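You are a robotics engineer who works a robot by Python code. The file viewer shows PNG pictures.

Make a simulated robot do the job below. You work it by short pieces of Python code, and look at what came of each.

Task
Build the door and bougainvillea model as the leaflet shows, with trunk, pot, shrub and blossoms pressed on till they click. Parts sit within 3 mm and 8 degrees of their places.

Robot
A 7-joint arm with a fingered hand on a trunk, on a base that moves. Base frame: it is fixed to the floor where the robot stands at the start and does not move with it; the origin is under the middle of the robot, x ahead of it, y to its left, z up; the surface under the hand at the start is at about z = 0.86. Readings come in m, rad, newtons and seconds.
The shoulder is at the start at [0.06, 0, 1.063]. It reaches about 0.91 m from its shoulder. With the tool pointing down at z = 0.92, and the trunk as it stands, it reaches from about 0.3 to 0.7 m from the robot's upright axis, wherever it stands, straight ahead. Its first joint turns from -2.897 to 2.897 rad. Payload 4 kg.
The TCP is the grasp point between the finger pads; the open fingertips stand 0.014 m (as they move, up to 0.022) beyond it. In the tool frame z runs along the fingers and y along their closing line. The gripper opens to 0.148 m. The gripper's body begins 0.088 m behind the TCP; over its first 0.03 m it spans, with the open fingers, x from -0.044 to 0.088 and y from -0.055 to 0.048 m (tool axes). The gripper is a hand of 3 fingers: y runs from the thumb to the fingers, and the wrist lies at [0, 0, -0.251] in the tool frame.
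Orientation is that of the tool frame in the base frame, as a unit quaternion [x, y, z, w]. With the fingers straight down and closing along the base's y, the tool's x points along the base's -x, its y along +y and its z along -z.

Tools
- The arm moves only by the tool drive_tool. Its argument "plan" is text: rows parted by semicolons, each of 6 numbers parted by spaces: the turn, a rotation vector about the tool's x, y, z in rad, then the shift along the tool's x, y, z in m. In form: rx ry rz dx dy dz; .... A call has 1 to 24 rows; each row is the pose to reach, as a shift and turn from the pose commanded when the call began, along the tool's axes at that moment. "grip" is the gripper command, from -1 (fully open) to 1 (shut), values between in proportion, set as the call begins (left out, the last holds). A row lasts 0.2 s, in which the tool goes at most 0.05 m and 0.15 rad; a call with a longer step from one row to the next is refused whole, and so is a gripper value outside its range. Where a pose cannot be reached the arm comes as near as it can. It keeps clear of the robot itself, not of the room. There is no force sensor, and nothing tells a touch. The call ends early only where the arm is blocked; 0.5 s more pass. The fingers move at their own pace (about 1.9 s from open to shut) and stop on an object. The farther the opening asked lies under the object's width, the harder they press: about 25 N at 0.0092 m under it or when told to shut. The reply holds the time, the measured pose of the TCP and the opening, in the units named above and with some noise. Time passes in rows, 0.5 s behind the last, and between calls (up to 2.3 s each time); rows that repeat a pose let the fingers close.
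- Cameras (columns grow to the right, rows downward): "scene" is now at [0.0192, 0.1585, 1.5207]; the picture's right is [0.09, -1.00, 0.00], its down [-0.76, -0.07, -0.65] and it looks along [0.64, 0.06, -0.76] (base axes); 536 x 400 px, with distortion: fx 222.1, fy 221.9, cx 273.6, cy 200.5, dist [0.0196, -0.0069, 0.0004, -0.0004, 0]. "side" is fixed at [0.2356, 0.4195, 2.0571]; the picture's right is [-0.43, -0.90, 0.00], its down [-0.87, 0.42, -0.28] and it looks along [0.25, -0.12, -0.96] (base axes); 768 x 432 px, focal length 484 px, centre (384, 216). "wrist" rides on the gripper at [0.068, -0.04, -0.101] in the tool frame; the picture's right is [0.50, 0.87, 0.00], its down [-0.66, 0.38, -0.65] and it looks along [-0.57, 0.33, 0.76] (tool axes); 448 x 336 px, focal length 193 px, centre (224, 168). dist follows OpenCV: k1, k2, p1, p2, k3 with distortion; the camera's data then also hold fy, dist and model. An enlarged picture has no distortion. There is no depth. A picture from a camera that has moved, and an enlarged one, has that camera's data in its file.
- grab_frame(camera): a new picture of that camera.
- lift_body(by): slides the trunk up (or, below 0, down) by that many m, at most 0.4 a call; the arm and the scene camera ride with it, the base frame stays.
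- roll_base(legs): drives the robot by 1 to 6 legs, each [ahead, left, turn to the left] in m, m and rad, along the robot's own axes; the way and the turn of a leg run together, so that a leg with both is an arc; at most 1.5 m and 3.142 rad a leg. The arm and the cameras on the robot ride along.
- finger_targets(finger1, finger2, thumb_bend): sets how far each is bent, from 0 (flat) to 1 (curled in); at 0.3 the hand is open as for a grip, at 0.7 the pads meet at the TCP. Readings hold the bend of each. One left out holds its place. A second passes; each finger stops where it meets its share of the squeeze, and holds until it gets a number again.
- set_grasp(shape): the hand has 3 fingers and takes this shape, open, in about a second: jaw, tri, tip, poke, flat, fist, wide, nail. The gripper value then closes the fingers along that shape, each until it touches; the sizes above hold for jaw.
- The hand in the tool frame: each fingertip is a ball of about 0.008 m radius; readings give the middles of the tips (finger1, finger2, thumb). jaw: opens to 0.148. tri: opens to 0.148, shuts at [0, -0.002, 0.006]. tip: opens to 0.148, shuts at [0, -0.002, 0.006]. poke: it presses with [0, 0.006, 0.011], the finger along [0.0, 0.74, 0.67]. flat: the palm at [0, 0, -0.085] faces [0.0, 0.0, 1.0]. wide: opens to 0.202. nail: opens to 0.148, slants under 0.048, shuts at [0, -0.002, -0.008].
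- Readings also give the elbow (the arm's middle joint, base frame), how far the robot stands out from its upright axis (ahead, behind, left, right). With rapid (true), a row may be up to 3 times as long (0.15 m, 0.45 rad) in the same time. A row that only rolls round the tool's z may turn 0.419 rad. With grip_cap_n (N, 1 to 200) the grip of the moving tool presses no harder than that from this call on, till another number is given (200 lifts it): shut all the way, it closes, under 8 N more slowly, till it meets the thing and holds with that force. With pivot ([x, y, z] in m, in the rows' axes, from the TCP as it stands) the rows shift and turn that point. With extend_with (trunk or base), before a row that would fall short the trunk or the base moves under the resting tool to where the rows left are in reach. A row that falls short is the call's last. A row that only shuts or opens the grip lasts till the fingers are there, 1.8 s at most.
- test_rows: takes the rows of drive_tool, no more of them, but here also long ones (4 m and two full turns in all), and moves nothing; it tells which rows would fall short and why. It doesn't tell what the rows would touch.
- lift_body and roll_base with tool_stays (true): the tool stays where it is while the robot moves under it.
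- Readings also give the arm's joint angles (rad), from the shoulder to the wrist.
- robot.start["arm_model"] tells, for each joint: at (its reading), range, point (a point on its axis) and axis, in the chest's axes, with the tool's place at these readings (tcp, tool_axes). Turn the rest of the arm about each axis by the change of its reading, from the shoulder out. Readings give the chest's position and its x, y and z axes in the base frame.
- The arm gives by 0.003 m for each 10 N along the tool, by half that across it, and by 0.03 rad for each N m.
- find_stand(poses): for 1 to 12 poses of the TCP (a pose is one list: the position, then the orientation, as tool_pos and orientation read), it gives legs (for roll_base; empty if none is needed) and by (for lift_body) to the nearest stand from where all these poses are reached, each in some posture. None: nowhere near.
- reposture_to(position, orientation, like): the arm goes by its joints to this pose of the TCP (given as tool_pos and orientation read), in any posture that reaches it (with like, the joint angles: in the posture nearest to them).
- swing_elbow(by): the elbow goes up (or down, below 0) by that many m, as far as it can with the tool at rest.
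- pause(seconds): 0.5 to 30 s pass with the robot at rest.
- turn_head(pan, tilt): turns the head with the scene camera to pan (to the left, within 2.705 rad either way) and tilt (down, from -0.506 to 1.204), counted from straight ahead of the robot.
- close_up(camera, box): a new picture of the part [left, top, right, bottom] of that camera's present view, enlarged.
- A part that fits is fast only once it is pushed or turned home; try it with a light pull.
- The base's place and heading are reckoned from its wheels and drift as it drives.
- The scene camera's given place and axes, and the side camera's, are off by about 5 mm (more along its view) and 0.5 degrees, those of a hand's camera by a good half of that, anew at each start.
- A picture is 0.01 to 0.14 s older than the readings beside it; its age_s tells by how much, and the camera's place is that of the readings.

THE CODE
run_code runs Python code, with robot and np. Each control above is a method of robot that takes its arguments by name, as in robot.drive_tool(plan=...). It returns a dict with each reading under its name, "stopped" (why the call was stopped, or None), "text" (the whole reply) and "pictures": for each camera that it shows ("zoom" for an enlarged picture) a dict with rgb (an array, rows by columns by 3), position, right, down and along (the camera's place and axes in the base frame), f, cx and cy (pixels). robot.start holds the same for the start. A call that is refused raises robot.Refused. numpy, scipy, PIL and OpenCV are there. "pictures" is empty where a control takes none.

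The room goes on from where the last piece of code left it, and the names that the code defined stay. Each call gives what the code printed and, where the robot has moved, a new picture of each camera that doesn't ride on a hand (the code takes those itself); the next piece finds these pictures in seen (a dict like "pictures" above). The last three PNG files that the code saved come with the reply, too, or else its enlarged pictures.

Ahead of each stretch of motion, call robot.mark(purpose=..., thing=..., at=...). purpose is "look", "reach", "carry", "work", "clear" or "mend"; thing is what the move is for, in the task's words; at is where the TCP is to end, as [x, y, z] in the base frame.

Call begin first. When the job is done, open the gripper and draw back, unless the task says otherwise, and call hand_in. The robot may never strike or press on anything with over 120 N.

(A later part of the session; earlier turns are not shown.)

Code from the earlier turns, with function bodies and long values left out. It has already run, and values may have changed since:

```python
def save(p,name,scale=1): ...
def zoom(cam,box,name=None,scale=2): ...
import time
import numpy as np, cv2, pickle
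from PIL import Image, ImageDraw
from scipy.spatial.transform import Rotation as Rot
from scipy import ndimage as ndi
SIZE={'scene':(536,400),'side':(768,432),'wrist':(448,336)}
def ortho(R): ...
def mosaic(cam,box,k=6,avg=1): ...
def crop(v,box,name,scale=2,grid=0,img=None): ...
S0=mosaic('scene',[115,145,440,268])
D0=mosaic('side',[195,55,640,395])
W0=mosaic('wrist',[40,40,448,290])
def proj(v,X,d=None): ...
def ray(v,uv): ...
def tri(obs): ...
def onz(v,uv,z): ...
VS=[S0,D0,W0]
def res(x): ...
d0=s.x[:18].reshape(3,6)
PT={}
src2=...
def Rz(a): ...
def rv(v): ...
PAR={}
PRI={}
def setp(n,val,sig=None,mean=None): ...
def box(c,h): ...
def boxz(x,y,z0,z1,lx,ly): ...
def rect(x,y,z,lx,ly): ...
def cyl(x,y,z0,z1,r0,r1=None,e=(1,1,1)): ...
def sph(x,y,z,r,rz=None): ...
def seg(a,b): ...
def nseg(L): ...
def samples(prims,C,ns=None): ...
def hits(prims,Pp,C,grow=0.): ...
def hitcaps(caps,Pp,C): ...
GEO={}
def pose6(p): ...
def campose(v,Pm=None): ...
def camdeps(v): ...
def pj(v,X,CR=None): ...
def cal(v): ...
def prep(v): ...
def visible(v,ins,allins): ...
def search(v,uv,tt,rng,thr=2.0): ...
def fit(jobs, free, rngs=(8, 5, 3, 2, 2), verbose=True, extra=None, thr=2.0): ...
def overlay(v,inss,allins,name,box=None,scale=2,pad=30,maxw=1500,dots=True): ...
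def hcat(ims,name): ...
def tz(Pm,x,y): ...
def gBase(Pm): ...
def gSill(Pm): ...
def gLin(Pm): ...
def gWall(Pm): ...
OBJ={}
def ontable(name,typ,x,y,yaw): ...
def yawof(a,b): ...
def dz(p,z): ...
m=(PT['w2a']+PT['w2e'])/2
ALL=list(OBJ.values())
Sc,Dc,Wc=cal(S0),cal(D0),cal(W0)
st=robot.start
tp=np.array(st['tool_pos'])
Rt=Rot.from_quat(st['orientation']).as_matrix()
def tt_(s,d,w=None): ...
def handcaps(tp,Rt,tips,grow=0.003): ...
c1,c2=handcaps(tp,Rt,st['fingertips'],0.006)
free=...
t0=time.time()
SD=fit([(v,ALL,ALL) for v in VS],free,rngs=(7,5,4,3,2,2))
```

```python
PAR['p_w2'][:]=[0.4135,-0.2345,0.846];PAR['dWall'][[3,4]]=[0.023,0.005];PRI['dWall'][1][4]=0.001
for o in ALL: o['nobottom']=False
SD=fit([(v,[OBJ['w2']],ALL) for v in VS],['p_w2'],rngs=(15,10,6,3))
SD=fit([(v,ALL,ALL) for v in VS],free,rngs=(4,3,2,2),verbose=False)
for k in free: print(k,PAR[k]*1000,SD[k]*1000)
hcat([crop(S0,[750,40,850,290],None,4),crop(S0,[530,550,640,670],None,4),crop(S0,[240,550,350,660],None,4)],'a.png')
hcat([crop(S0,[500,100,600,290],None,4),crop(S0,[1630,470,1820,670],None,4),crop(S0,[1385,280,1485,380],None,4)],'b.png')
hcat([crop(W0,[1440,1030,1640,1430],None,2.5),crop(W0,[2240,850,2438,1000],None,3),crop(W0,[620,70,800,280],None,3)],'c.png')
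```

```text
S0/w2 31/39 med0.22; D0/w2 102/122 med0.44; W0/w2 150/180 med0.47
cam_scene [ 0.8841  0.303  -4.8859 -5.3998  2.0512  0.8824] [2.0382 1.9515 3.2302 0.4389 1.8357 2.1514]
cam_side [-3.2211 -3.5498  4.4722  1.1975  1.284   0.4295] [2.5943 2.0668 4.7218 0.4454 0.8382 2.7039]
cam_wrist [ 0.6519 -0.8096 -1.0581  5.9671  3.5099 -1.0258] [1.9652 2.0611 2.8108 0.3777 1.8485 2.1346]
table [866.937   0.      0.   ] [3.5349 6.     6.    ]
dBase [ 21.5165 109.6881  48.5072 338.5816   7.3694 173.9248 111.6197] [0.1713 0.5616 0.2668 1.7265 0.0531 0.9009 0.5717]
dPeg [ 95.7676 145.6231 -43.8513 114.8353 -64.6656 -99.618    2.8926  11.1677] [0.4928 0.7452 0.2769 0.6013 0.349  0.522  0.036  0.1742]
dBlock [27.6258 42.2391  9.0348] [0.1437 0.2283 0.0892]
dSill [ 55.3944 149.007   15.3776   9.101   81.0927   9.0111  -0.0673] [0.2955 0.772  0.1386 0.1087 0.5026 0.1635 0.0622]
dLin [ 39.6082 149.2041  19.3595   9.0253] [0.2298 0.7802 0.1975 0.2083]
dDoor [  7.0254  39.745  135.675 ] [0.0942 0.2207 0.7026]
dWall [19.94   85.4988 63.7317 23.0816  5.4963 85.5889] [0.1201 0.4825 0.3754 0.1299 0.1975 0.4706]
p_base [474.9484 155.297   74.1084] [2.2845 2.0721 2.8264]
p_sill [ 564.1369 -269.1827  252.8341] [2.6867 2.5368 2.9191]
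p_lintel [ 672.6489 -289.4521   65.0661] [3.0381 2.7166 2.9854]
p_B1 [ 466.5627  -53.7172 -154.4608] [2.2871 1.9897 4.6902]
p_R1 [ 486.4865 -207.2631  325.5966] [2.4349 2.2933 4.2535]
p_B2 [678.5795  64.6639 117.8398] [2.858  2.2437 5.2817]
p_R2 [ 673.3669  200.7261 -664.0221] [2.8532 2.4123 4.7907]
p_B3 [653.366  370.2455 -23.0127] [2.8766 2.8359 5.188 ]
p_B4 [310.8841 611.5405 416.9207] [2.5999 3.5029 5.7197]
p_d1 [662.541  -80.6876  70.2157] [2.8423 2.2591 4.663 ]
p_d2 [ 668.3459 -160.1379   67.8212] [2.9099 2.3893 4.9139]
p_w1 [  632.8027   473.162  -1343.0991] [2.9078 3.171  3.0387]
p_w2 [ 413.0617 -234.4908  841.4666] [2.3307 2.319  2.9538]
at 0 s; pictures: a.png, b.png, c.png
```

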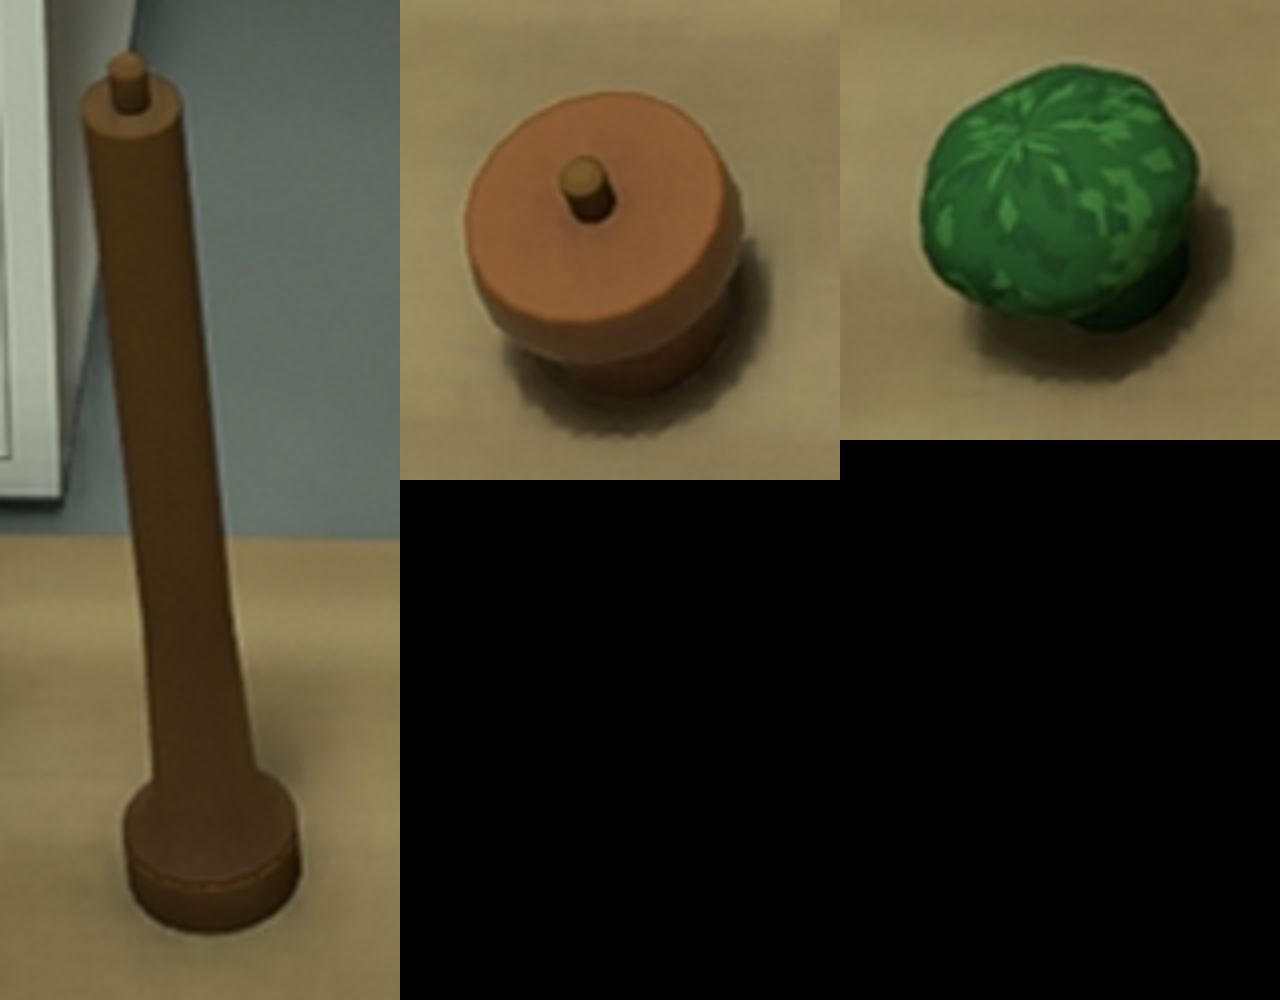

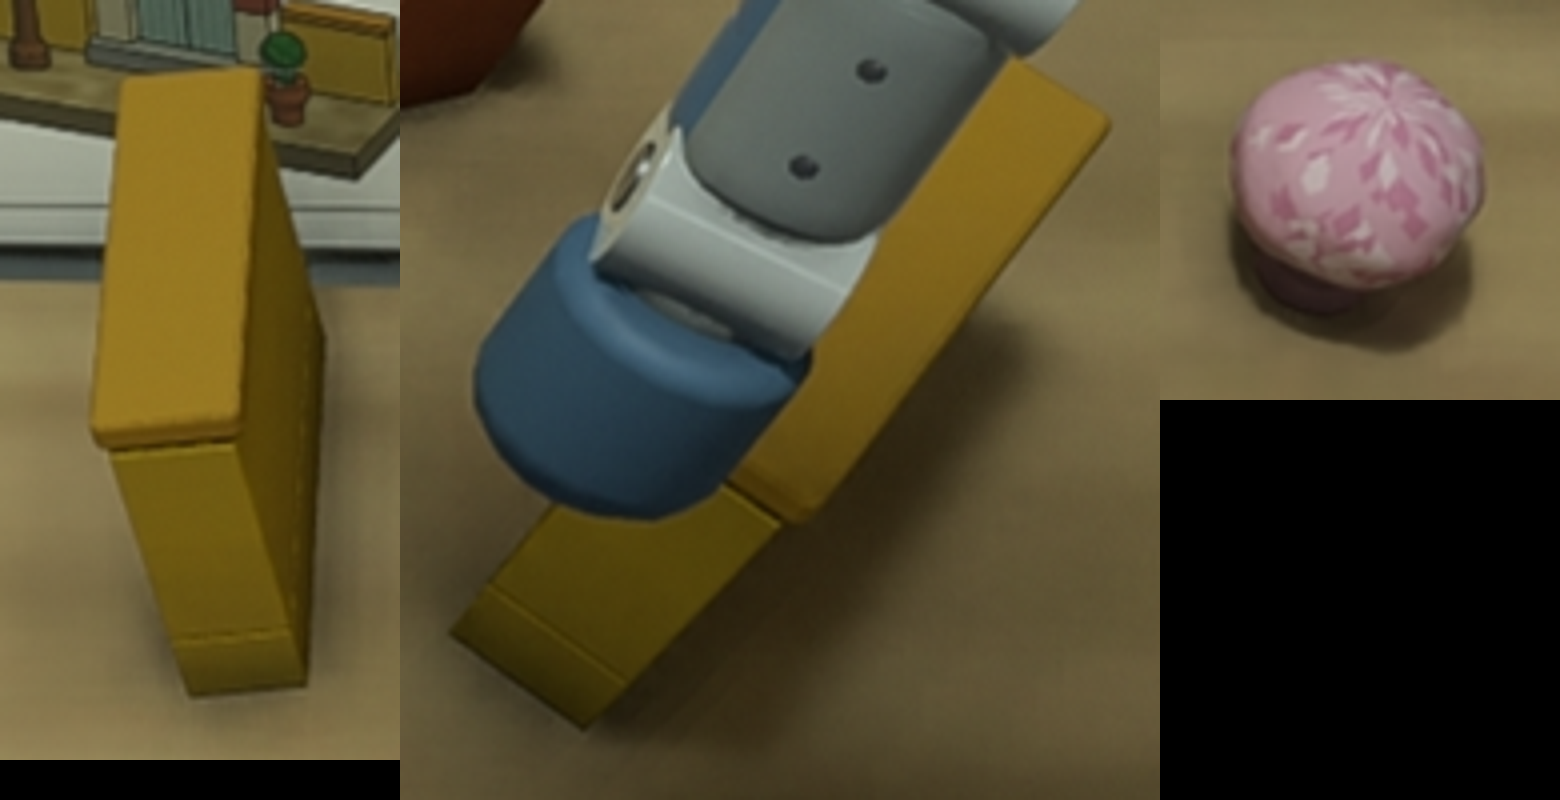

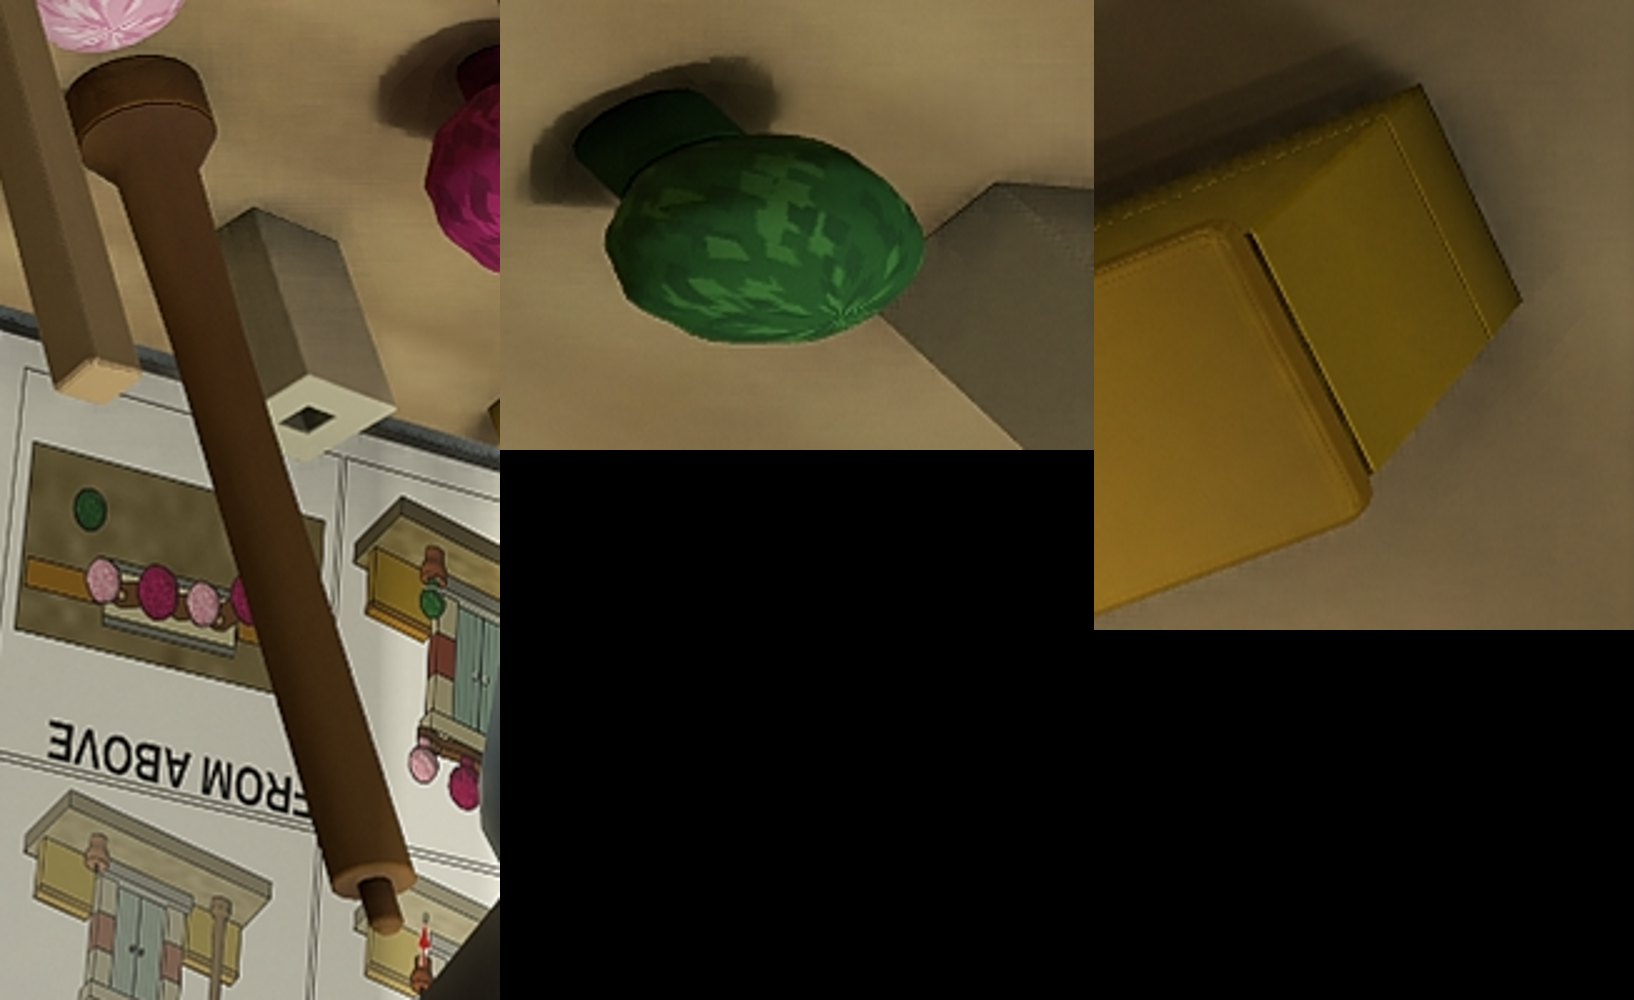

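```python
setp('dTrunk',[0.014,0.013,0.009,0.0075,0.163,0.003,0.009],0.005)
def gTrunk(Pm):
    r,h,r1,r2,H,rp,hp=Pm['dTrunk']
    return [cyl(0,0,0,h,r),cyl(0,0,h+0.012,H,r1,r2,e=(1,0,1)),cyl(0,0,H,H+hp,rp,e=(1,0,1)),cyl(0,0,h,h+0.012,r1*1.05,r1,e=(0,0,0))]
GEO['trunk']=(gTrunk,['dTrunk'])
setp('dPot',[0.013,0.013,0.018,0.02,0.03,0.003,0.01],0.004)
def gPot(Pm):
    r,h,R,h2,H,rp,hp=Pm['dPot']
    return [cyl(0,0,0,h,r,e=(1,1,0)),cyl(0,0,h,h2,r,R,e=(0,0,0)),cyl(0,0,h2,H,R),cyl(0,0,H,H+hp,rp)]
GEO['pot']=(gPot,['dPot'])
setp('dStem',[0.0095,0.013],0.003)
for t,r,z in(('mag',0.0235,0.028),('pink',0.019,0.025),('shrub',0.0175,0.023)):
    setp('d_'+t,[r,r*0.85,z],0.004)
    GEO[t]=(lambda Pm,t=t:[cyl(0,0,0,Pm['dStem'][1],Pm['dStem'][0],e=(1,1,0)),sph(0,0,Pm['d_'+t][2],Pm['d_'+t][0],Pm['d_'+t][1])],['dStem','d_'+t])
for n,t,k in[('trunk','trunk','trunk'),('pot','pot','pot'),('M1','mag','M1'),('M2','mag','M2'),('M3','mag','M3'),('K1','pink','K1'),('K2','pink','K2'),('G','shrub','G')]:
    ontable(n,t,PT[k][0]-0.0012,PT[k][1]-0.001,0);PRI['p_'+n][1][2]=1e-7
# vine: frame as on the model; vh1 = right rod, vh2 = left rod, vh3 = trunk
m=(PT['vh1']+PT['vh2'])/2;yv=yawof(PT['vh2'],PT['vh1']);ontable('vine','vine',m[0]-0.0012,m[1]-0.0015,yv)
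loc=lambda X:(Rz(yv).T@(X-m))[:2]
for k in['vh1','vh2','vh3','vp1','vp2','vp3','vp4','vp5']: print(k,loc(PT[k]))
Dc=cal(D0);bend=loc(dz((229,828),0.8765)+[0.0012,0.0015,0]);print(bend)
setp('dVine',[0.0095,0.0095,0.019,0.003,0.009],0.003);setp('dVineP',np.r_[np.concatenate([loc(PT[k]) for k in['vp1','vp2','vp3','vp4','vp5','vh3']]),bend],0.004)
def gVine(Pm):
    T,h,w,rp,hp=Pm['dVine'];p=Pm['dVineP'].reshape(-1,2);s=Pm['dBase'][6]
    o=[rect(0,s/2,T,h,h),rect(0,-s/2,T,h,h),rect(p[5,0],p[5,1],T,h,h)]+[cyl(x,y,T,T+hp,rp) for x,y in p[:5]]
    line=[p[0],np.array([0,-s/2]),p[1],p[6],p[2],np.array([0,s/2]),p[5],p[4]]
    for a,b in zip(line[:-1],line[1:]):
        d=(b-a)/np.linalg.norm(b-a);nn=np.array([-d[1],d[0]])*w/2
        for sg in(-1,1): o.append(seg(np.r_[a+sg*nn+0.004*d,T],np.r_[b+sg*nn-0.004*d,T]))
    return o
GEO['vine']=(gVine,['dVine','dVineP','dBase'])
ALL=list(OBJ.values())
new=[OBJ[n] for n in['trunk','pot','M1','M2','M3','K1','K2','G','vine']]
for o in new: o['nobottom']=False
fr2=['dTrunk','dPot','dStem','d_mag','d_pink','d_shrub','dVine','dVineP']+['p_'+o['name'] for o in new]
SD=fit([(v,new,ALL) for v in VS],fr2,rngs=(6,5,4,3,2))
for k in fr2: print(k,PAR[k]*1000,SD[k]*1000)
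overlay(S0,new,ALL,'a.png',box=[200,30,1000,680]);overlay(D0,new,ALL,'b.png',box=[220,1140,800,1820])
```

```text
vh1 [-0.     -0.0557]
vh2 [0.     0.0557]
vh3 [-0.0439  0.1146]
vp1 [-0.0089 -0.0775]
vp2 [-0.0107 -0.0157]
vp3 [-0.0106  0.0358]
vp4 [-0.0267  0.0904]
vp5 [-0.0386  0.1427]
[-0.0023  0.0094]
S0/trunk 118/125 med0.17; S0/pot 64/82 med0.28; S0/M1 54/57 med0.30; S0/M2 48/54 med0.37; S0/M3 40/47 med0.44; S0/K1 32/45 med0.65; S0/K2 46/60 med0.62; S0/G 52/57 med0.33; S0/vine 265/271 med0.16; D0/trunk 117/128 med0.26; D0/pot 53/68 med0.32; D0/M1 27/48 med0.88; D0/M2 34/48 med0.70; D0/M3 38/48 med0.55; D0/K1 40/48 med0.62; D0/K2 47/53 med0.43; D0/G 29/48 med0.99; D0/vine 257/268 med0.25; W0/trunk 108/120 med0.17; W0/M1 29/32 med0.34; W0/M3 49/58 med0.55; W0/K1 45/49 med0.38; W0/K2 47/58 med0.57; W0/G 33/37 med0.31
dTrunk [ 14.8097  12.912    7.3916   7.3155 164.668    2.9317   7.2246] [0.0701 0.2006 0.1138 0.0693 0.1586 0.0946 0.2389]
dPot [12.2383 13.     17.6658 21.2272 30.4081  3.0411  9.2833] [0.2287 4.     0.0864 0.4867 0.5014 0.0879 0.6722]
dStem [ 9.0179 13.    ] [0.0857 3.    ]
d_mag [22.8427 20.1304 28.1137] [0.0547 0.2005 0.1355]
d_pink [18.4758 16.9547 24.7905] [0.065  0.2068 0.1391]
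d_shrub [17.107  14.8631 23.231 ] [0.0856 0.1948 0.1661]
dVine [ 9.8123  8.5841 21.2231  2.9266  7.856 ] [0.1494 0.1475 0.0783 0.0411 0.2233]
dVineP [ -7.958  -77.872   -9.9842 -16.0631  -9.9602  35.8522 -25.9108  89.6824 -37.9049 141.595  -44.0686 114.4982  -2.0209  10.2924] [0.1917 0.1878 0.1493 0.1787 0.1577 0.1777 0.192  0.1799 0.2372 0.1719 0.2319 0.245  0.2096 0.6506]
p_trunk [620.4215 302.6543   0.    ] [0.0629 0.0407 0.0001]
p_pot [333.7015 375.6845   0.    ] [0.1079 0.0715 0.0001]
p_M1 [572.9432 365.1175   0.    ] [0.1259 0.1135 0.0001]
p_M2 [430.5291 417.2921   0.    ] [0.1156 0.1098 0.0001]
p_M3 [586.9185  84.4854   0.    ] [0.1173 0.0958 0.0001]
p_K1 [566.6565 233.5953   0.    ] [0.1165 0.1032 0.0001]
p_K2 [ 578.4037 -107.6175    0.    ] [0.1152 0.0869 0.0001]
p_G [326.0016 530.9403   0.    ] [0.0965 0.1256 0.0001]
p_vine [  531.6102   624.0468 -4549.6621] [0.1142 0.0987 1.4283]
at 0 s; pictures: a.png, b.png
```

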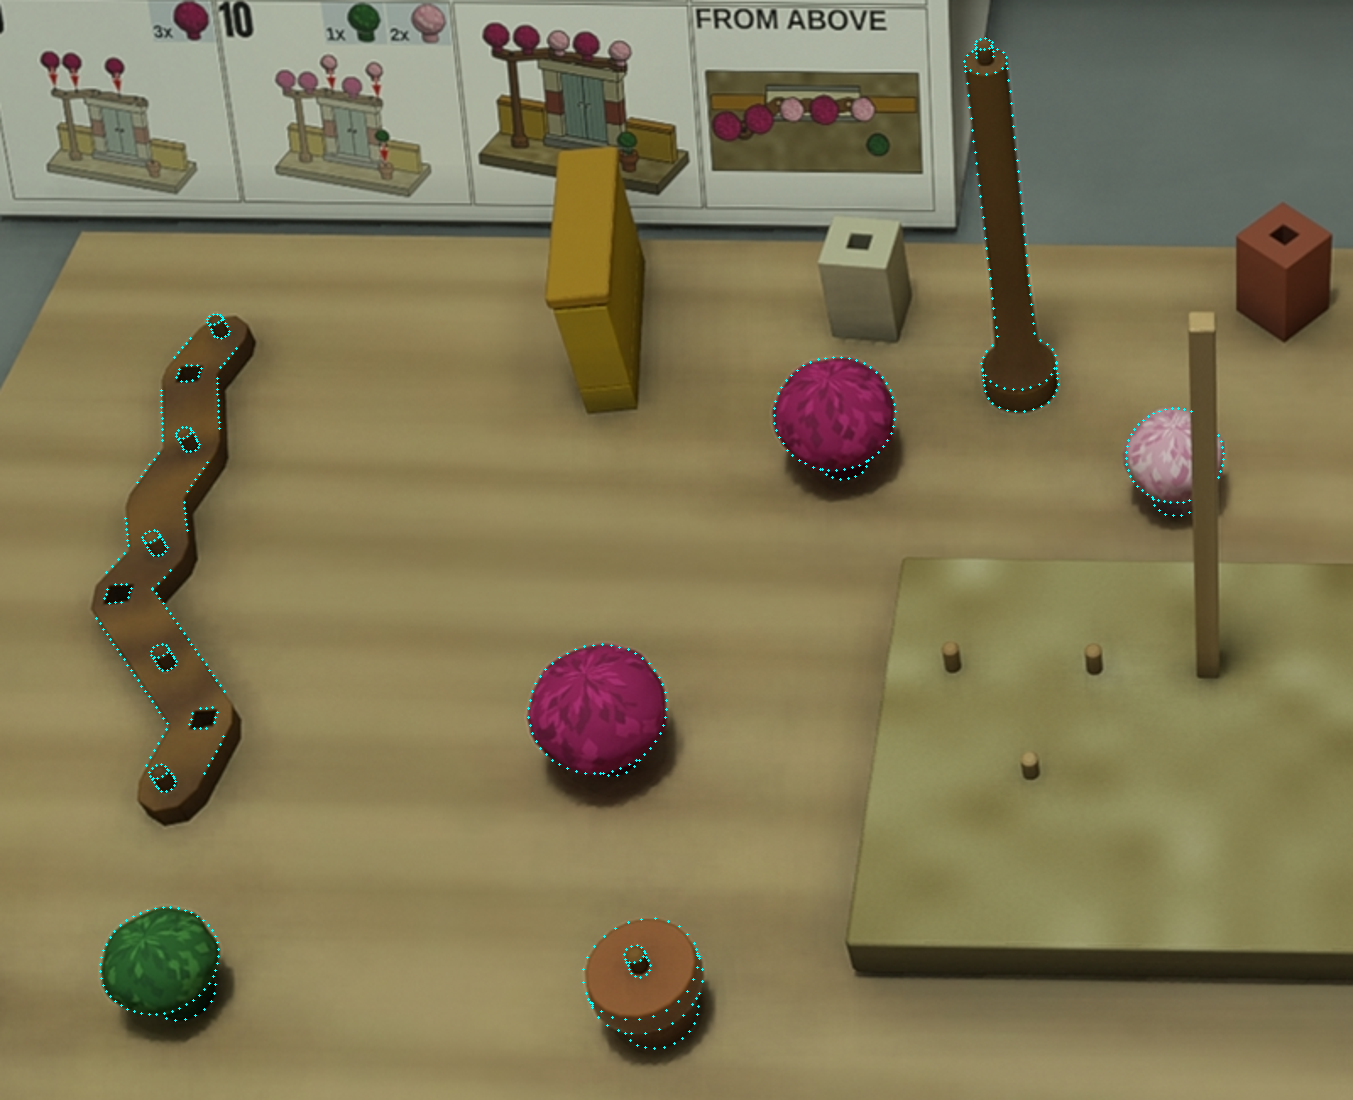

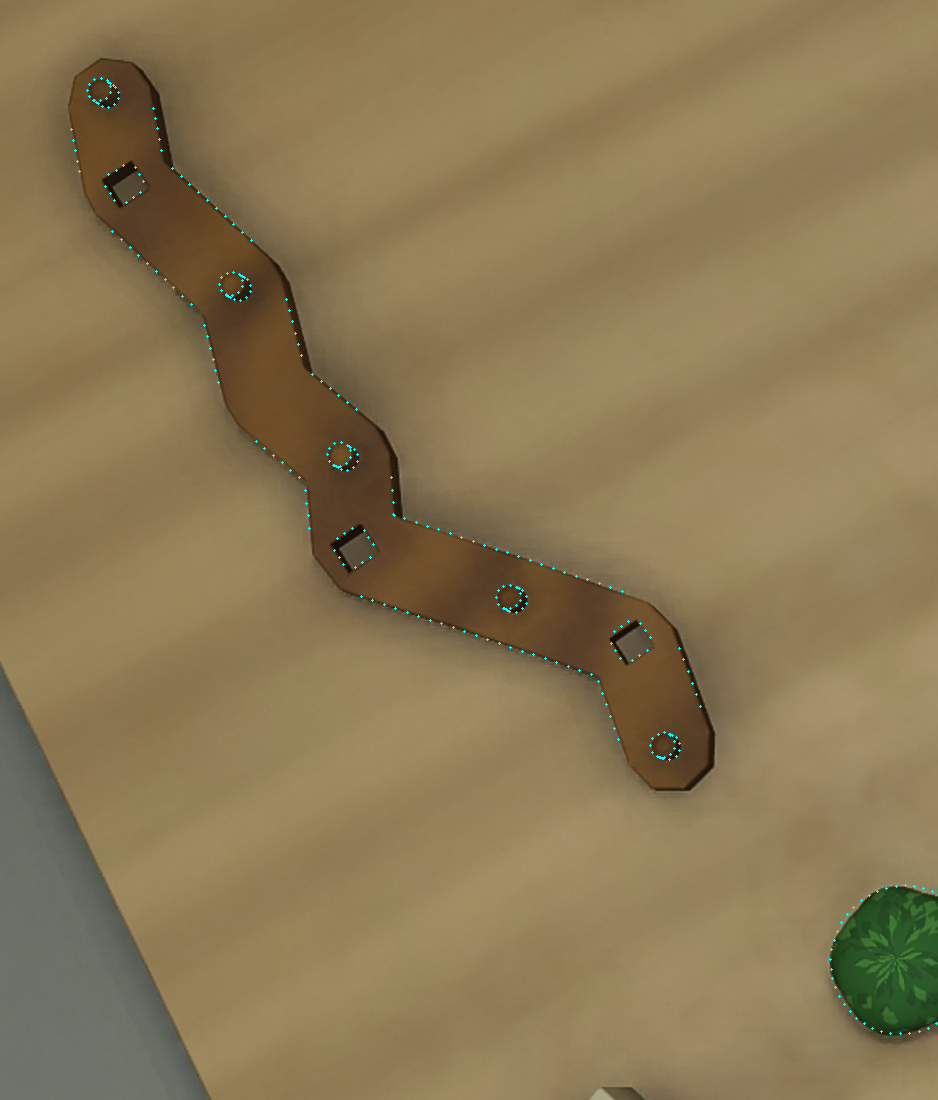

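```python
src3='''
from scipy.spatial.transform import Slerp
def Rdown(psi):
    y=np.array([np.cos(psi),np.sin(psi),0]);z=np.array([0,0,-1.]);return np.c_[np.cross(y,z),y,z]
def rvec(R): return Rot.from_matrix(R).as_rotvec()
def gval(w): return float(np.clip(1-w/0.074,-1,1))
def path(vias,vl=0.045,va=0.135,blend=0.04,acc=0.3,start=None,endv=0.12):
    p0,R0=start or (CMD['p'],CMD['R'])
    ps=[p0]+[np.array(v[0],float) for v in vias];Rs=[R0]+[v[1] for v in vias]
    rs=[np.zeros(3)]
    for a,b in zip(Rs[:-1],Rs[1:]): rs.append(rs[-1]+rvec(b@a.T))
    n=len(ps);us=[];Pd=[]
    L=[max(np.linalg.norm(ps[i+1]-ps[i]),1e-9) for i in range(n-1)]
    fa=[0]+[min(0.5,blend/L[i]) for i in range(1,n-1)];fb=[min(0.5,blend/L[i]) for i in range(n-2)]+[0]
    for i in range(n-1):
        for t in np.linspace(fa[i],1-fb[i],40): us.append(i+t);Pd.append(ps[i]+t*(ps[i+1]-ps[i]))
        if i<n-2:
            a=ps[i]+(1-fb[i])*(ps[i+1]-ps[i]);c=ps[i+1]+fa[i+1]*(ps[i+2]-ps[i+1])
            for t in np.linspace(0,1,20)[1:-1]:
                Pd.append((1-t)**2*a+2*t*(1-t)*ps[i+1]+t*t*c);us.append((1-t)**2*(i+1-fb[i])+2*t*(1-t)*(i+1)+t*t*(i+1+fa[i+1]))
    us=np.array(us);Pd=np.array(Pd);sl=Slerp(np.arange(n),Rot.from_matrix(np.array(Rs)));Rd=sl(np.clip(us,0,n-1))
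    ds=np.maximum(np.linalg.norm(np.diff(Pd,axis=0),axis=1)/vl,(Rd[1:]*Rd[:-1].inv()).magnitude()/va)+1e-9
    s=np.r_[0,np.cumsum(ds)];S=s[-1]
    for N in range(1,200):
        k=np.arange(N);v=np.minimum(1,np.minimum(acc*(k+1),endv+acc*(N-1-k)))
        if v.sum()>=S: break
    sk=np.cumsum(v)*S/v.sum()
    P=np.c_[[np.interp(sk,s,Pd[:,j]) for j in range(3)]].T;Rk=sl(np.clip(np.interp(sk,s,us),0,n-1)).as_matrix()
    P[-1]=ps[-1];Rk[-1]=Rs[-1]
    return list(zip(P,Rk))
def rows(poses):
    return '; '.join(' '.join('%.6f'%x for x in np.r_[rvec(CMD['R'].T@R),CMD['R'].T@(p-CMD['p'])]) for p,R in poses)
LOG=[]
def note(r):
    global LAST
    LAST=r;p=np.array(r['tool_pos']);R=Rot.from_quat(r['orientation']).as_matrix()
    LOG.append(dict(cmdp=CMD['p'].copy(),cmdR=CMD['R'].copy(),r={k:v for k,v in r.items() if k!='pictures'}))
    tips=np.array(r['fingertips'])
    print('t',r['t'],'pos',p,'err mm',np.round((p-CMD['p'])*1e3,1),'mrad',np.round(rvec(R@CMD['R'].T)*1e3,1),'w',r['width'],'r',np.round(np.hypot(tips[:,0],tips[:,1])*1e3,1),'tz',np.round(tips[:,2]*1e3,1),'stop',r['stopped'])
    return r
def run(poses,**kw):
    for i in range(0,len(poses),24):
        ch=poses[i:i+24];r=robot.drive_tool(plan=rows(ch),**kw)
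        CMD['p'],CMD['R']=np.array(ch[-1][0]),np.array(ch[-1][1]);note(r)
        if r['stopped']:
            print(r['text']);raise RuntimeError('stopped')
    return r
def go(vias,grip=None,cap=None,hold=0,**kw):
    k={}
    if grip is not None: k['grip']=grip
    if cap is not None: k['grip_cap_n']=cap
    ps=path(vias,**kw);return run(ps+[ps[-1]]*hold,**k)
def test(vias,**kw):
    ps=[(np.array(p,float),R) for p,R in vias];r=robot.test_rows(plan=rows(ps));print(r['text']);return r
def grip(g,cap=None,n=1):
    k={'grip':g}
    if cap is not None: k['grip_cap_n']=cap
    return run([(CMD['p'],CMD['R'])]*n,**k)
def fk(q):
    am=robot.start['arm_model'];p=np.array(am['tcp']);R=np.array(am['tool_axes']).T;pts=[np.array(x) for x in am['point']]
    for i in range(6,-1,-1):
        a=np.array(am['axis'][i]);Q=rv(a/np.linalg.norm(a)*(q[i]-am['at'][i]));c=np.array(am['point'][i])
        p=c+Q@(p-c);R=Q@R
        for j in range(i+1,7): pts[j]=c+Q@(pts[j]-c)
    return p,ortho(R),pts
def armcaps(r):
    p,R,pts=fk(r['joint angles']);c=np.array(r['chest position']);A=np.array(r['chest axes']).T;w=[c+A@x for x in pts]
    return [(w[1],w[3],0.075),(w[3],w[5],0.068)]
'''
open('lib3.py','w').write(src3); exec(src3)
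CMD={'p':np.array([0.3328,-0.1174,1.1410]),'R':Rdown(np.pi/2)};LAST=robot.start
sp=PAR['p_sill'];ps=sp[2];ty=np.array([np.cos(ps),np.sin(ps),0])
g_sill=np.array([sp[0],sp[1],0.891])+0.009*ty
bp=PAR['p_base'];by=np.array([np.cos(bp[2]),np.sin(bp[2]),0]);t_sill=np.array([bp[0],bp[1],0.913])+0.009*by
up=lambda h:np.array([0,0,h])
test([(g_sill+up(0.1),Rdown(ps)),(g_sill,Rdown(ps)),(g_sill+up(0.2),Rdown(ps)),(t_sill+up(0.2),Rdown(bp[2])),(t_sill,Rdown(bp[2]))])
def q_(p,psi): return [float(x) for x in p]+[float(x) for x in Rot.from_matrix(Rdown(psi)).as_quat()]
for n,z in [('B1',0.91),('B2',0.91),('B3',0.91),('B4',0.91),('R2',0.91),('d1',1.0),('d2',1.0),('d2',1.05),('lintel',0.89)]:
    r=robot.find_stand(poses=[q_([PAR['p_'+n][0],PAR['p_'+n][1],z],0.07)]);print(n,r['text'])
```

```text
every row is in reach
fingertips at the last pose, as now bent (base frame): [[0.519, 0.23, 0.906], [0.53, 0.088, 0.906], [0.402, 0.15, 0.906]]
B1 legs: []
by: 0.0
B2 legs: [[0.075, 0.075, 0.0]]
by: 0.0
B3 legs: [[0.075, 0.15, 0.0]]
by: 0.0
B4 legs: [[0.075, 0.15, 0.0]]
by: 0.0
R2 legs: [[0.075, 0.15, 0.0]]
by: 0.0
d1 legs: [[0.075, -0.075, 0.0]]
by: 0.0
d2 legs: [[0.075, -0.075, 0.0]]
by: 0.0
d2 legs: [[0.075, -0.075, 0.0]]
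by: 0.0
lintel legs: [[0.075, -0.225, 0.0]]
by: 0.0
at 0 s; pictures: scene, side
```

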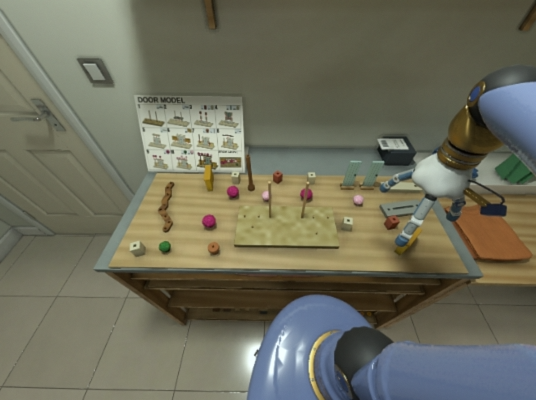

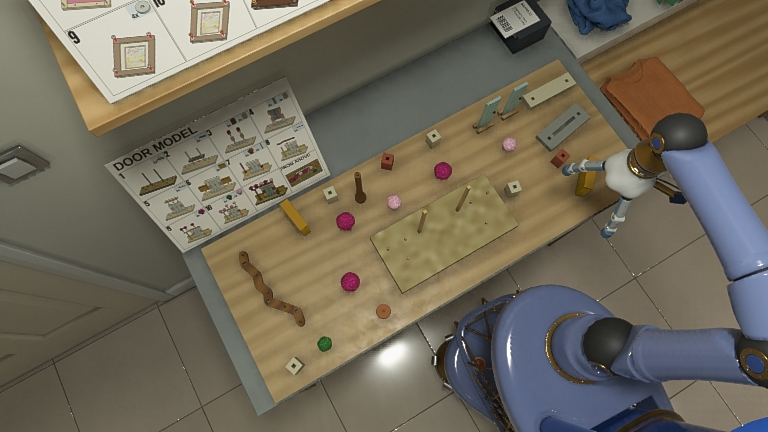

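```python
q=np.array(robot.start['joint angles'])
for j4 in [0.035,0.2,0.35,0.5,0.6,0.8,1.0]:
    q[3]=j4;p,R,pts=fk(q);print(j4,np.linalg.norm(pts[5]-pts[1]))
for n,z in [('B2',0.91),('R2',0.91),('B4',0.91),('d1',1.0),('d1',1.06),('d2',1.0),('d2',1.06),('lintel',0.89)]:
    print(n,z,end=': ');test([([0.5,PAR['p_'+n][1]/2,1.05],Rdown(0.07)),([PAR['p_'+n][0],PAR['p_'+n][1],z],Rdown(0.07))])
z=zoom('scene',[90,260,490,400],'a.png',2.5)
z=zoom('scene',[0,0,536,180],'b.png',2.5)
```

```text
0.035 0.6611703089521956
0.2 0.6639891624308318
0.35 0.662633745601288
0.5 0.6575542309768576
0.6 0.6521122061518152
0.8 0.6363580868577514
1.0 0.6142486435992817
B2 0.91: every row is in reach
fingertips at the last pose, as now bent (base frame): [[0.714, 0.138, 0.903], [0.724, -0.003, 0.903], [0.597, 0.059, 0.903]]
R2 0.91: every row is in reach
fingertips at the last pose, as now bent (base frame): [[0.709, 0.274, 0.903], [0.719, 0.133, 0.903], [0.592, 0.195, 0.903]]
B4 0.91: would fall short: row 2 (row 2: the arm is stretched; short by 0.008 m and 0.0 rad; the last pose is in reach with the trunk moved by 0.05 m; with extend_with the robot looks for a place from which the rows are in reach)
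fingertips at the last pose, as now bent (base frame): [[0.347, 0.685, 0.903], [0.357, 0.544, 0.903], [0.229, 0.606, 0.903]]
d1 1.0: every row is in reach
fingertips at the last pose, as now bent (base frame): [[0.698, -0.007, 0.993], [0.708, -0.149, 0.993], [0.581, -0.086, 0.993]]
d1 1.06: every row is in reach
fingertips at the last pose, as now bent (base frame): [[0.698, -0.007, 1.053], [0.708, -0.149, 1.053], [0.581, -0.086, 1.053]]
d2 1.0: every row is in reach
fingertips at the last pose, as now bent (base frame): [[0.704, -0.086, 0.993], [0.714, -0.228, 0.993], [0.586, -0.166, 0.993]]
d2 1.06: would fall short: row 2 (row 2: the arm is stretched; short by 0.013 m and 0.0 rad; the last pose is in reach with the trunk moved by 0.05 m; with extend_with the robot looks for a place from which the rows are in reach)
fingertips at the last pose, as now bent (base frame): [[0.704, -0.086, 1.053], [0.714, -0.228, 1.053], [0.586, -0.166, 1.053]]
lintel 0.89: would fall short: row 2 (row 2: the arm is stretched; short by 0.024 m and 0.0 rad; no clear posture reaches the last pose from here; it does with the base 0.1 m ahead and 0.0 to the left; it does with the tool turned by [0.035, -0.524, 0.0] rad about the base axes; with extend_with the robot looks for a place from which the rows are in reach)
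fingertips at the last pose, as now bent (base frame): [[0.708, -0.216, 0.883], [0.718, -0.357, 0.883], [0.591, -0.295, 0.883]]
at 0 s; pictures: scene, side, a.png, b.png
```

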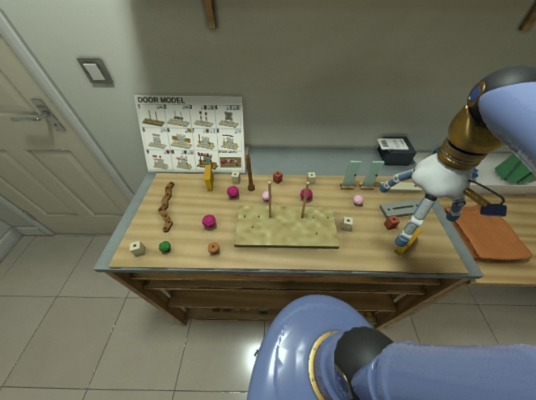

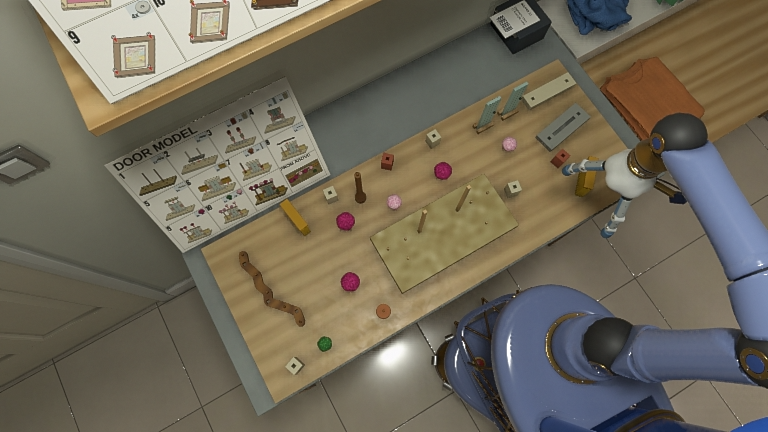

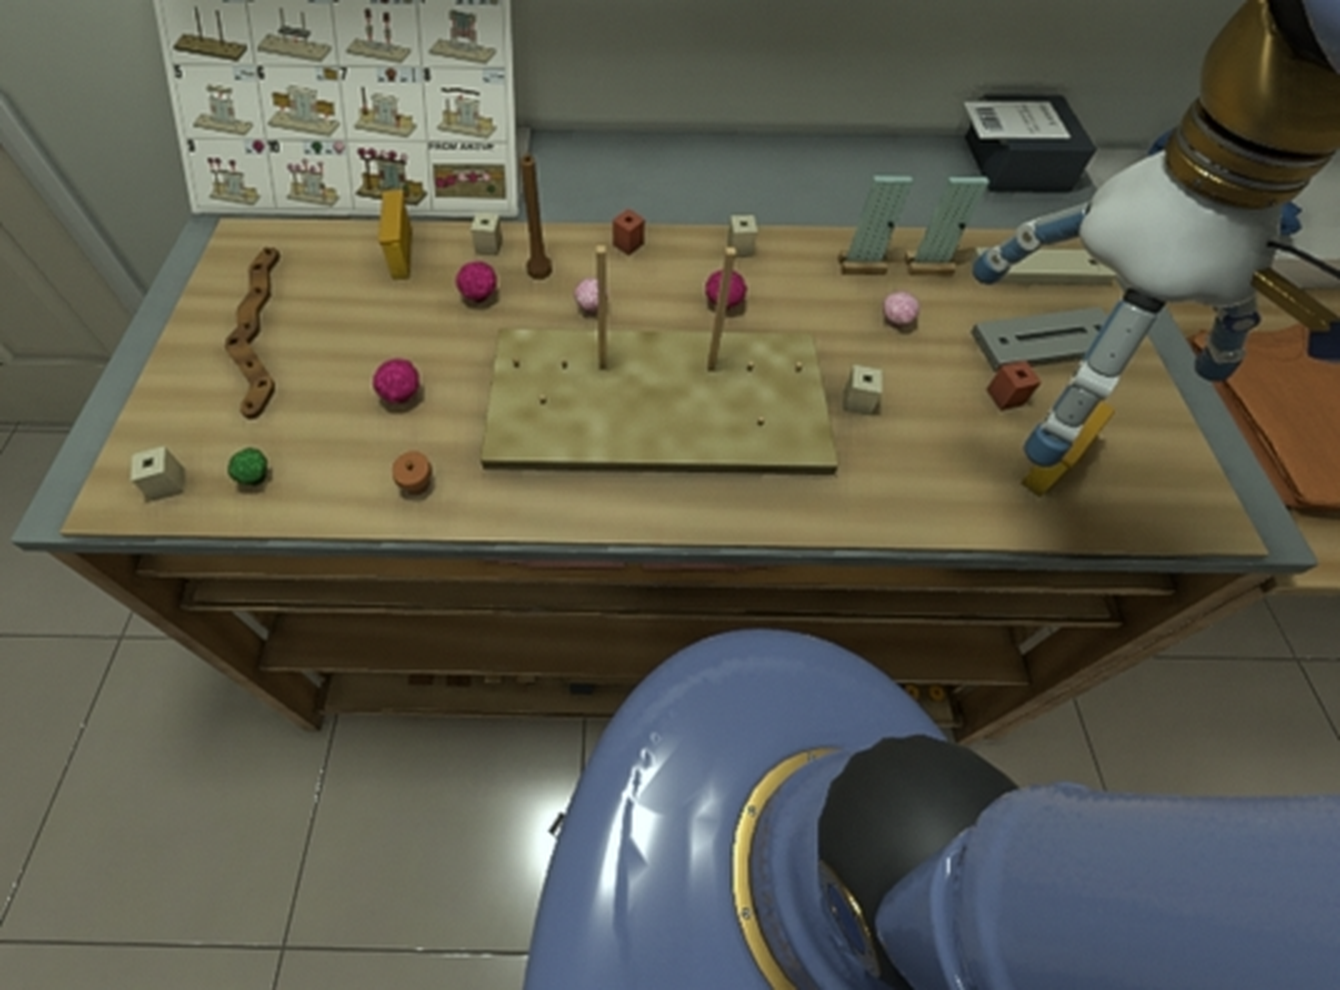

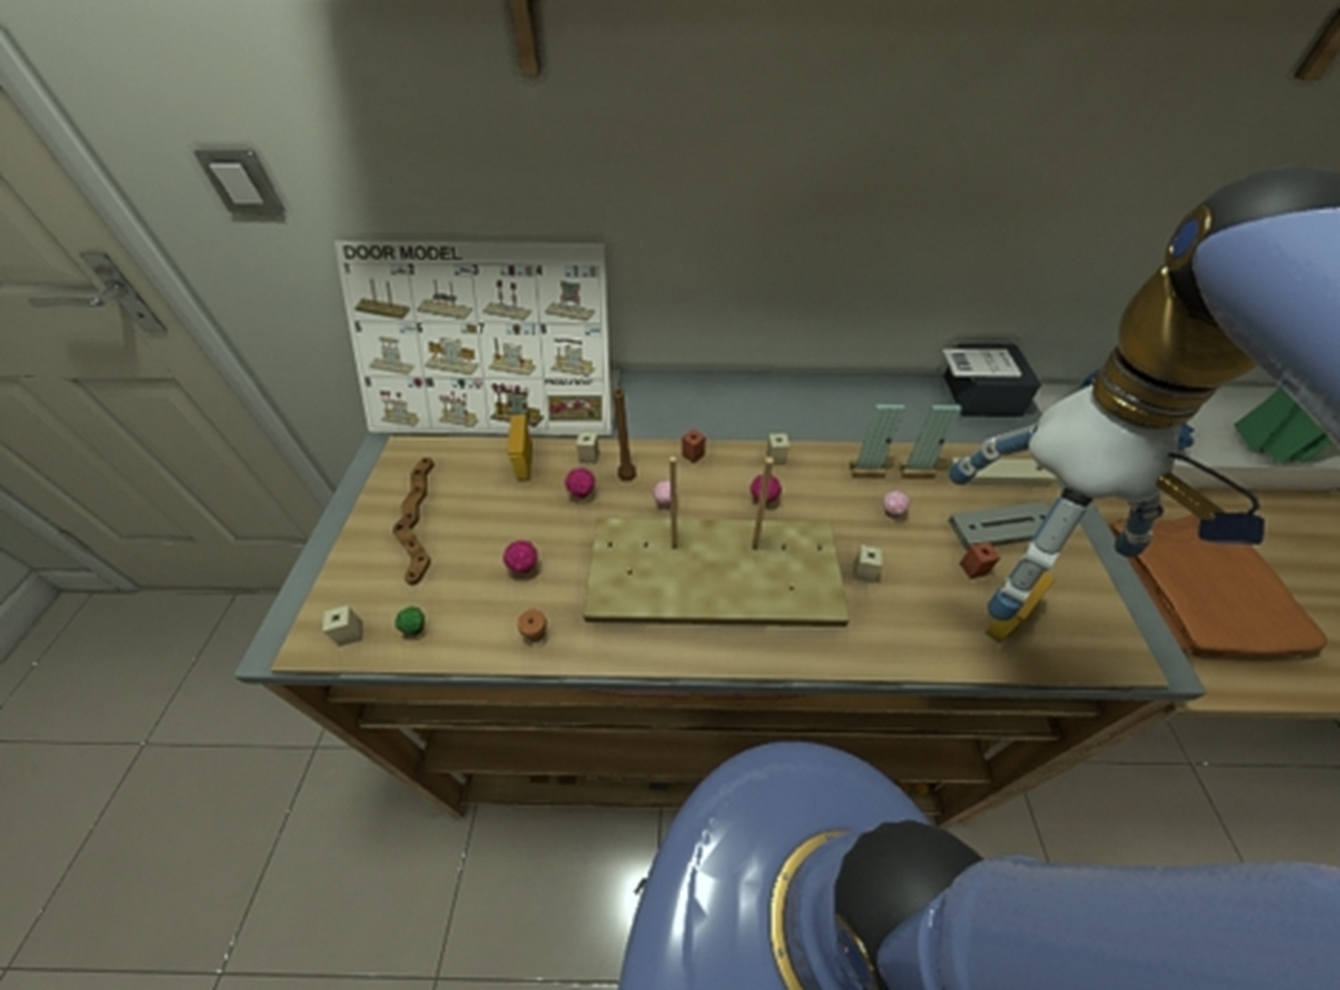

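```python
src4='''
VIEWS={}
def boxfor(cam,pts,pad):
    p=robot.grab_frame(camera=cam)['pictures'][cam]
    Y=(np.array(pts)-p['position'])@np.array([p['right'],p['down'],p['along']]).T
    Y=Y[Y[:,2]>0.02];xy=Y[:,:2]/Y[:,2:]
    uv=np.array([p['cx'],p['cy']])+p['f']*xy*((1+0.0196*(xy**2).sum(1,keepdims=True)) if cam=='scene' else 1)
    W,H=SIZE[cam]
    return [max(0,uv[:,0].min()-pad),max(0,uv[:,1].min()-pad),min(W,uv[:,0].max()+pad),min(H,uv[:,1].max()+pad)],p
def cube(c,h): return [np.array(c)+np.array([a,b,d])*h for a in(-1,1) for b in(-1,1) for d in(-1,1)]
ODO=None
def look(name,cam,pts=None,box=None,pad=8,k=6,avg=1):
    if box is None: box,_=boxfor(cam,pts,pad)
    v=mosaic(cam,box,k=k,avg=avg);v['name']=name;r=LAST
    v['tp']=np.array(r['tool_pos']);v['Rt']=Rot.from_quat(r['orientation']).as_matrix();v['cmd']=(CMD['p'].copy(),CMD['R'].copy());v['tips']=np.array(r['fingertips']);v['q']=r['joint angles']
    c1,c2=handcaps(v['tp'],v['Rt'],v['tips'],0.002 if cam=='wrist' else 0.004)
    v['caps']=c1+([] if cam=='wrist' else c2+armcaps(r))
    if cam!='side' and ODO:
        v['odo']=ODO
    if ODO:
        o=PAR[ODO];pv=np.array([0.48,0.15,0]);f=lambda x:pv+Rz(o[2])@(x-pv)+[o[0],o[1],0]
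        v['caps']=[(f(a),f(b),rr) for a,b,rr in v['caps']]
    if cam=='wrist':
        v['own']='own_'+name;v['pivot']=v['tp'];setp(v['own'],np.zeros(6),[0.0005]*3+[0.002]*3)
    VIEWS[name]=v;return v
'''
open('lib4.py','w').write(src4); exec(src4)
robot.mark(purpose='reach',thing='sill (grey door step)',at=[float(x) for x in g_sill])
r=go([(g_sill+[-0.03,0.02,0.14],Rdown(ps+0.15)),(g_sill+up(0.055),Rdown(ps))],grip=gval(0.115),blend=0.06)
print(r['text']);print(r['pictures'].keys())
p=robot.grab_frame(camera='wrist')['pictures']['wrist'];save(p,'a.png',2.5)
print({k:v for k,v in p.items() if k!='rgb'});print(CMD)
```

```text
t 3.2 pos [ 0.5731 -0.2668  0.9439] err mm [ 0.2  0.1 -2.1] mrad [-5.6 -0.7  1. ] w 0.1139 r [66.1 65.5 66.3] tz [5.5 5.6 5.8] stop None
t: 3.2
tool_pos: [0.5731, -0.2668, 0.9439]
orientation: [0.612, 0.791, -0.002, 0.002]
width: 0.1139
shape: jaw
bend: [0.39, 0.39, 0.39]
fingertips: [[0.0572, 0.0331, 0.0055], [-0.0563, 0.0335, 0.0056], [-0.0001, -0.0663, 0.0058]]
joint angles: [0.058, 0.923, -0.84, 1.154, 0.656, 1.323, -1.087]
elbow: [0.341, -0.0458, 1.246]
joints allow a turn about the tool's z of: [4.189, -2.094]
trunk travel left (down, up): [-0.498, 0.092]
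robot x, y, heading: [-0.0032, -0.0007, 0.003]
stands out: [0.638, 0.285, 0.335, 0.332]
chest position: [0.0005, -0.0007, 1.0636]
chest axes: [[1.0, 0.0, -0.0002], [0.0, 1.0, 0.0], [0.0002, 0.0, 1.0]]
head pan, tilt: [0.094, 0.866]
dict_keys([])
{'position': array([ 0.5184, -0.2117,  1.0455]), 'right': array([ 0.7128,  0.7014, -0.0026]), 'down': array([ 0.5308, -0.537 ,  0.6556]), 'along': array([ 0.4584, -0.4686, -0.7551]), 'f': 193.0, 'cx': 224.0, 'cy': 168.0, 'age_s': 0.018}
{'p': array([ 0.5729, -0.2669,  0.946 ]), 'R': array([[-0.2501,  0.9682,  0.    ],
       [ 0.9682,  0.2501,  0.    ],
       [ 0.    ,  0.    , -1.    ]])}
at 3 s; pictures: scene, side, a.png
```

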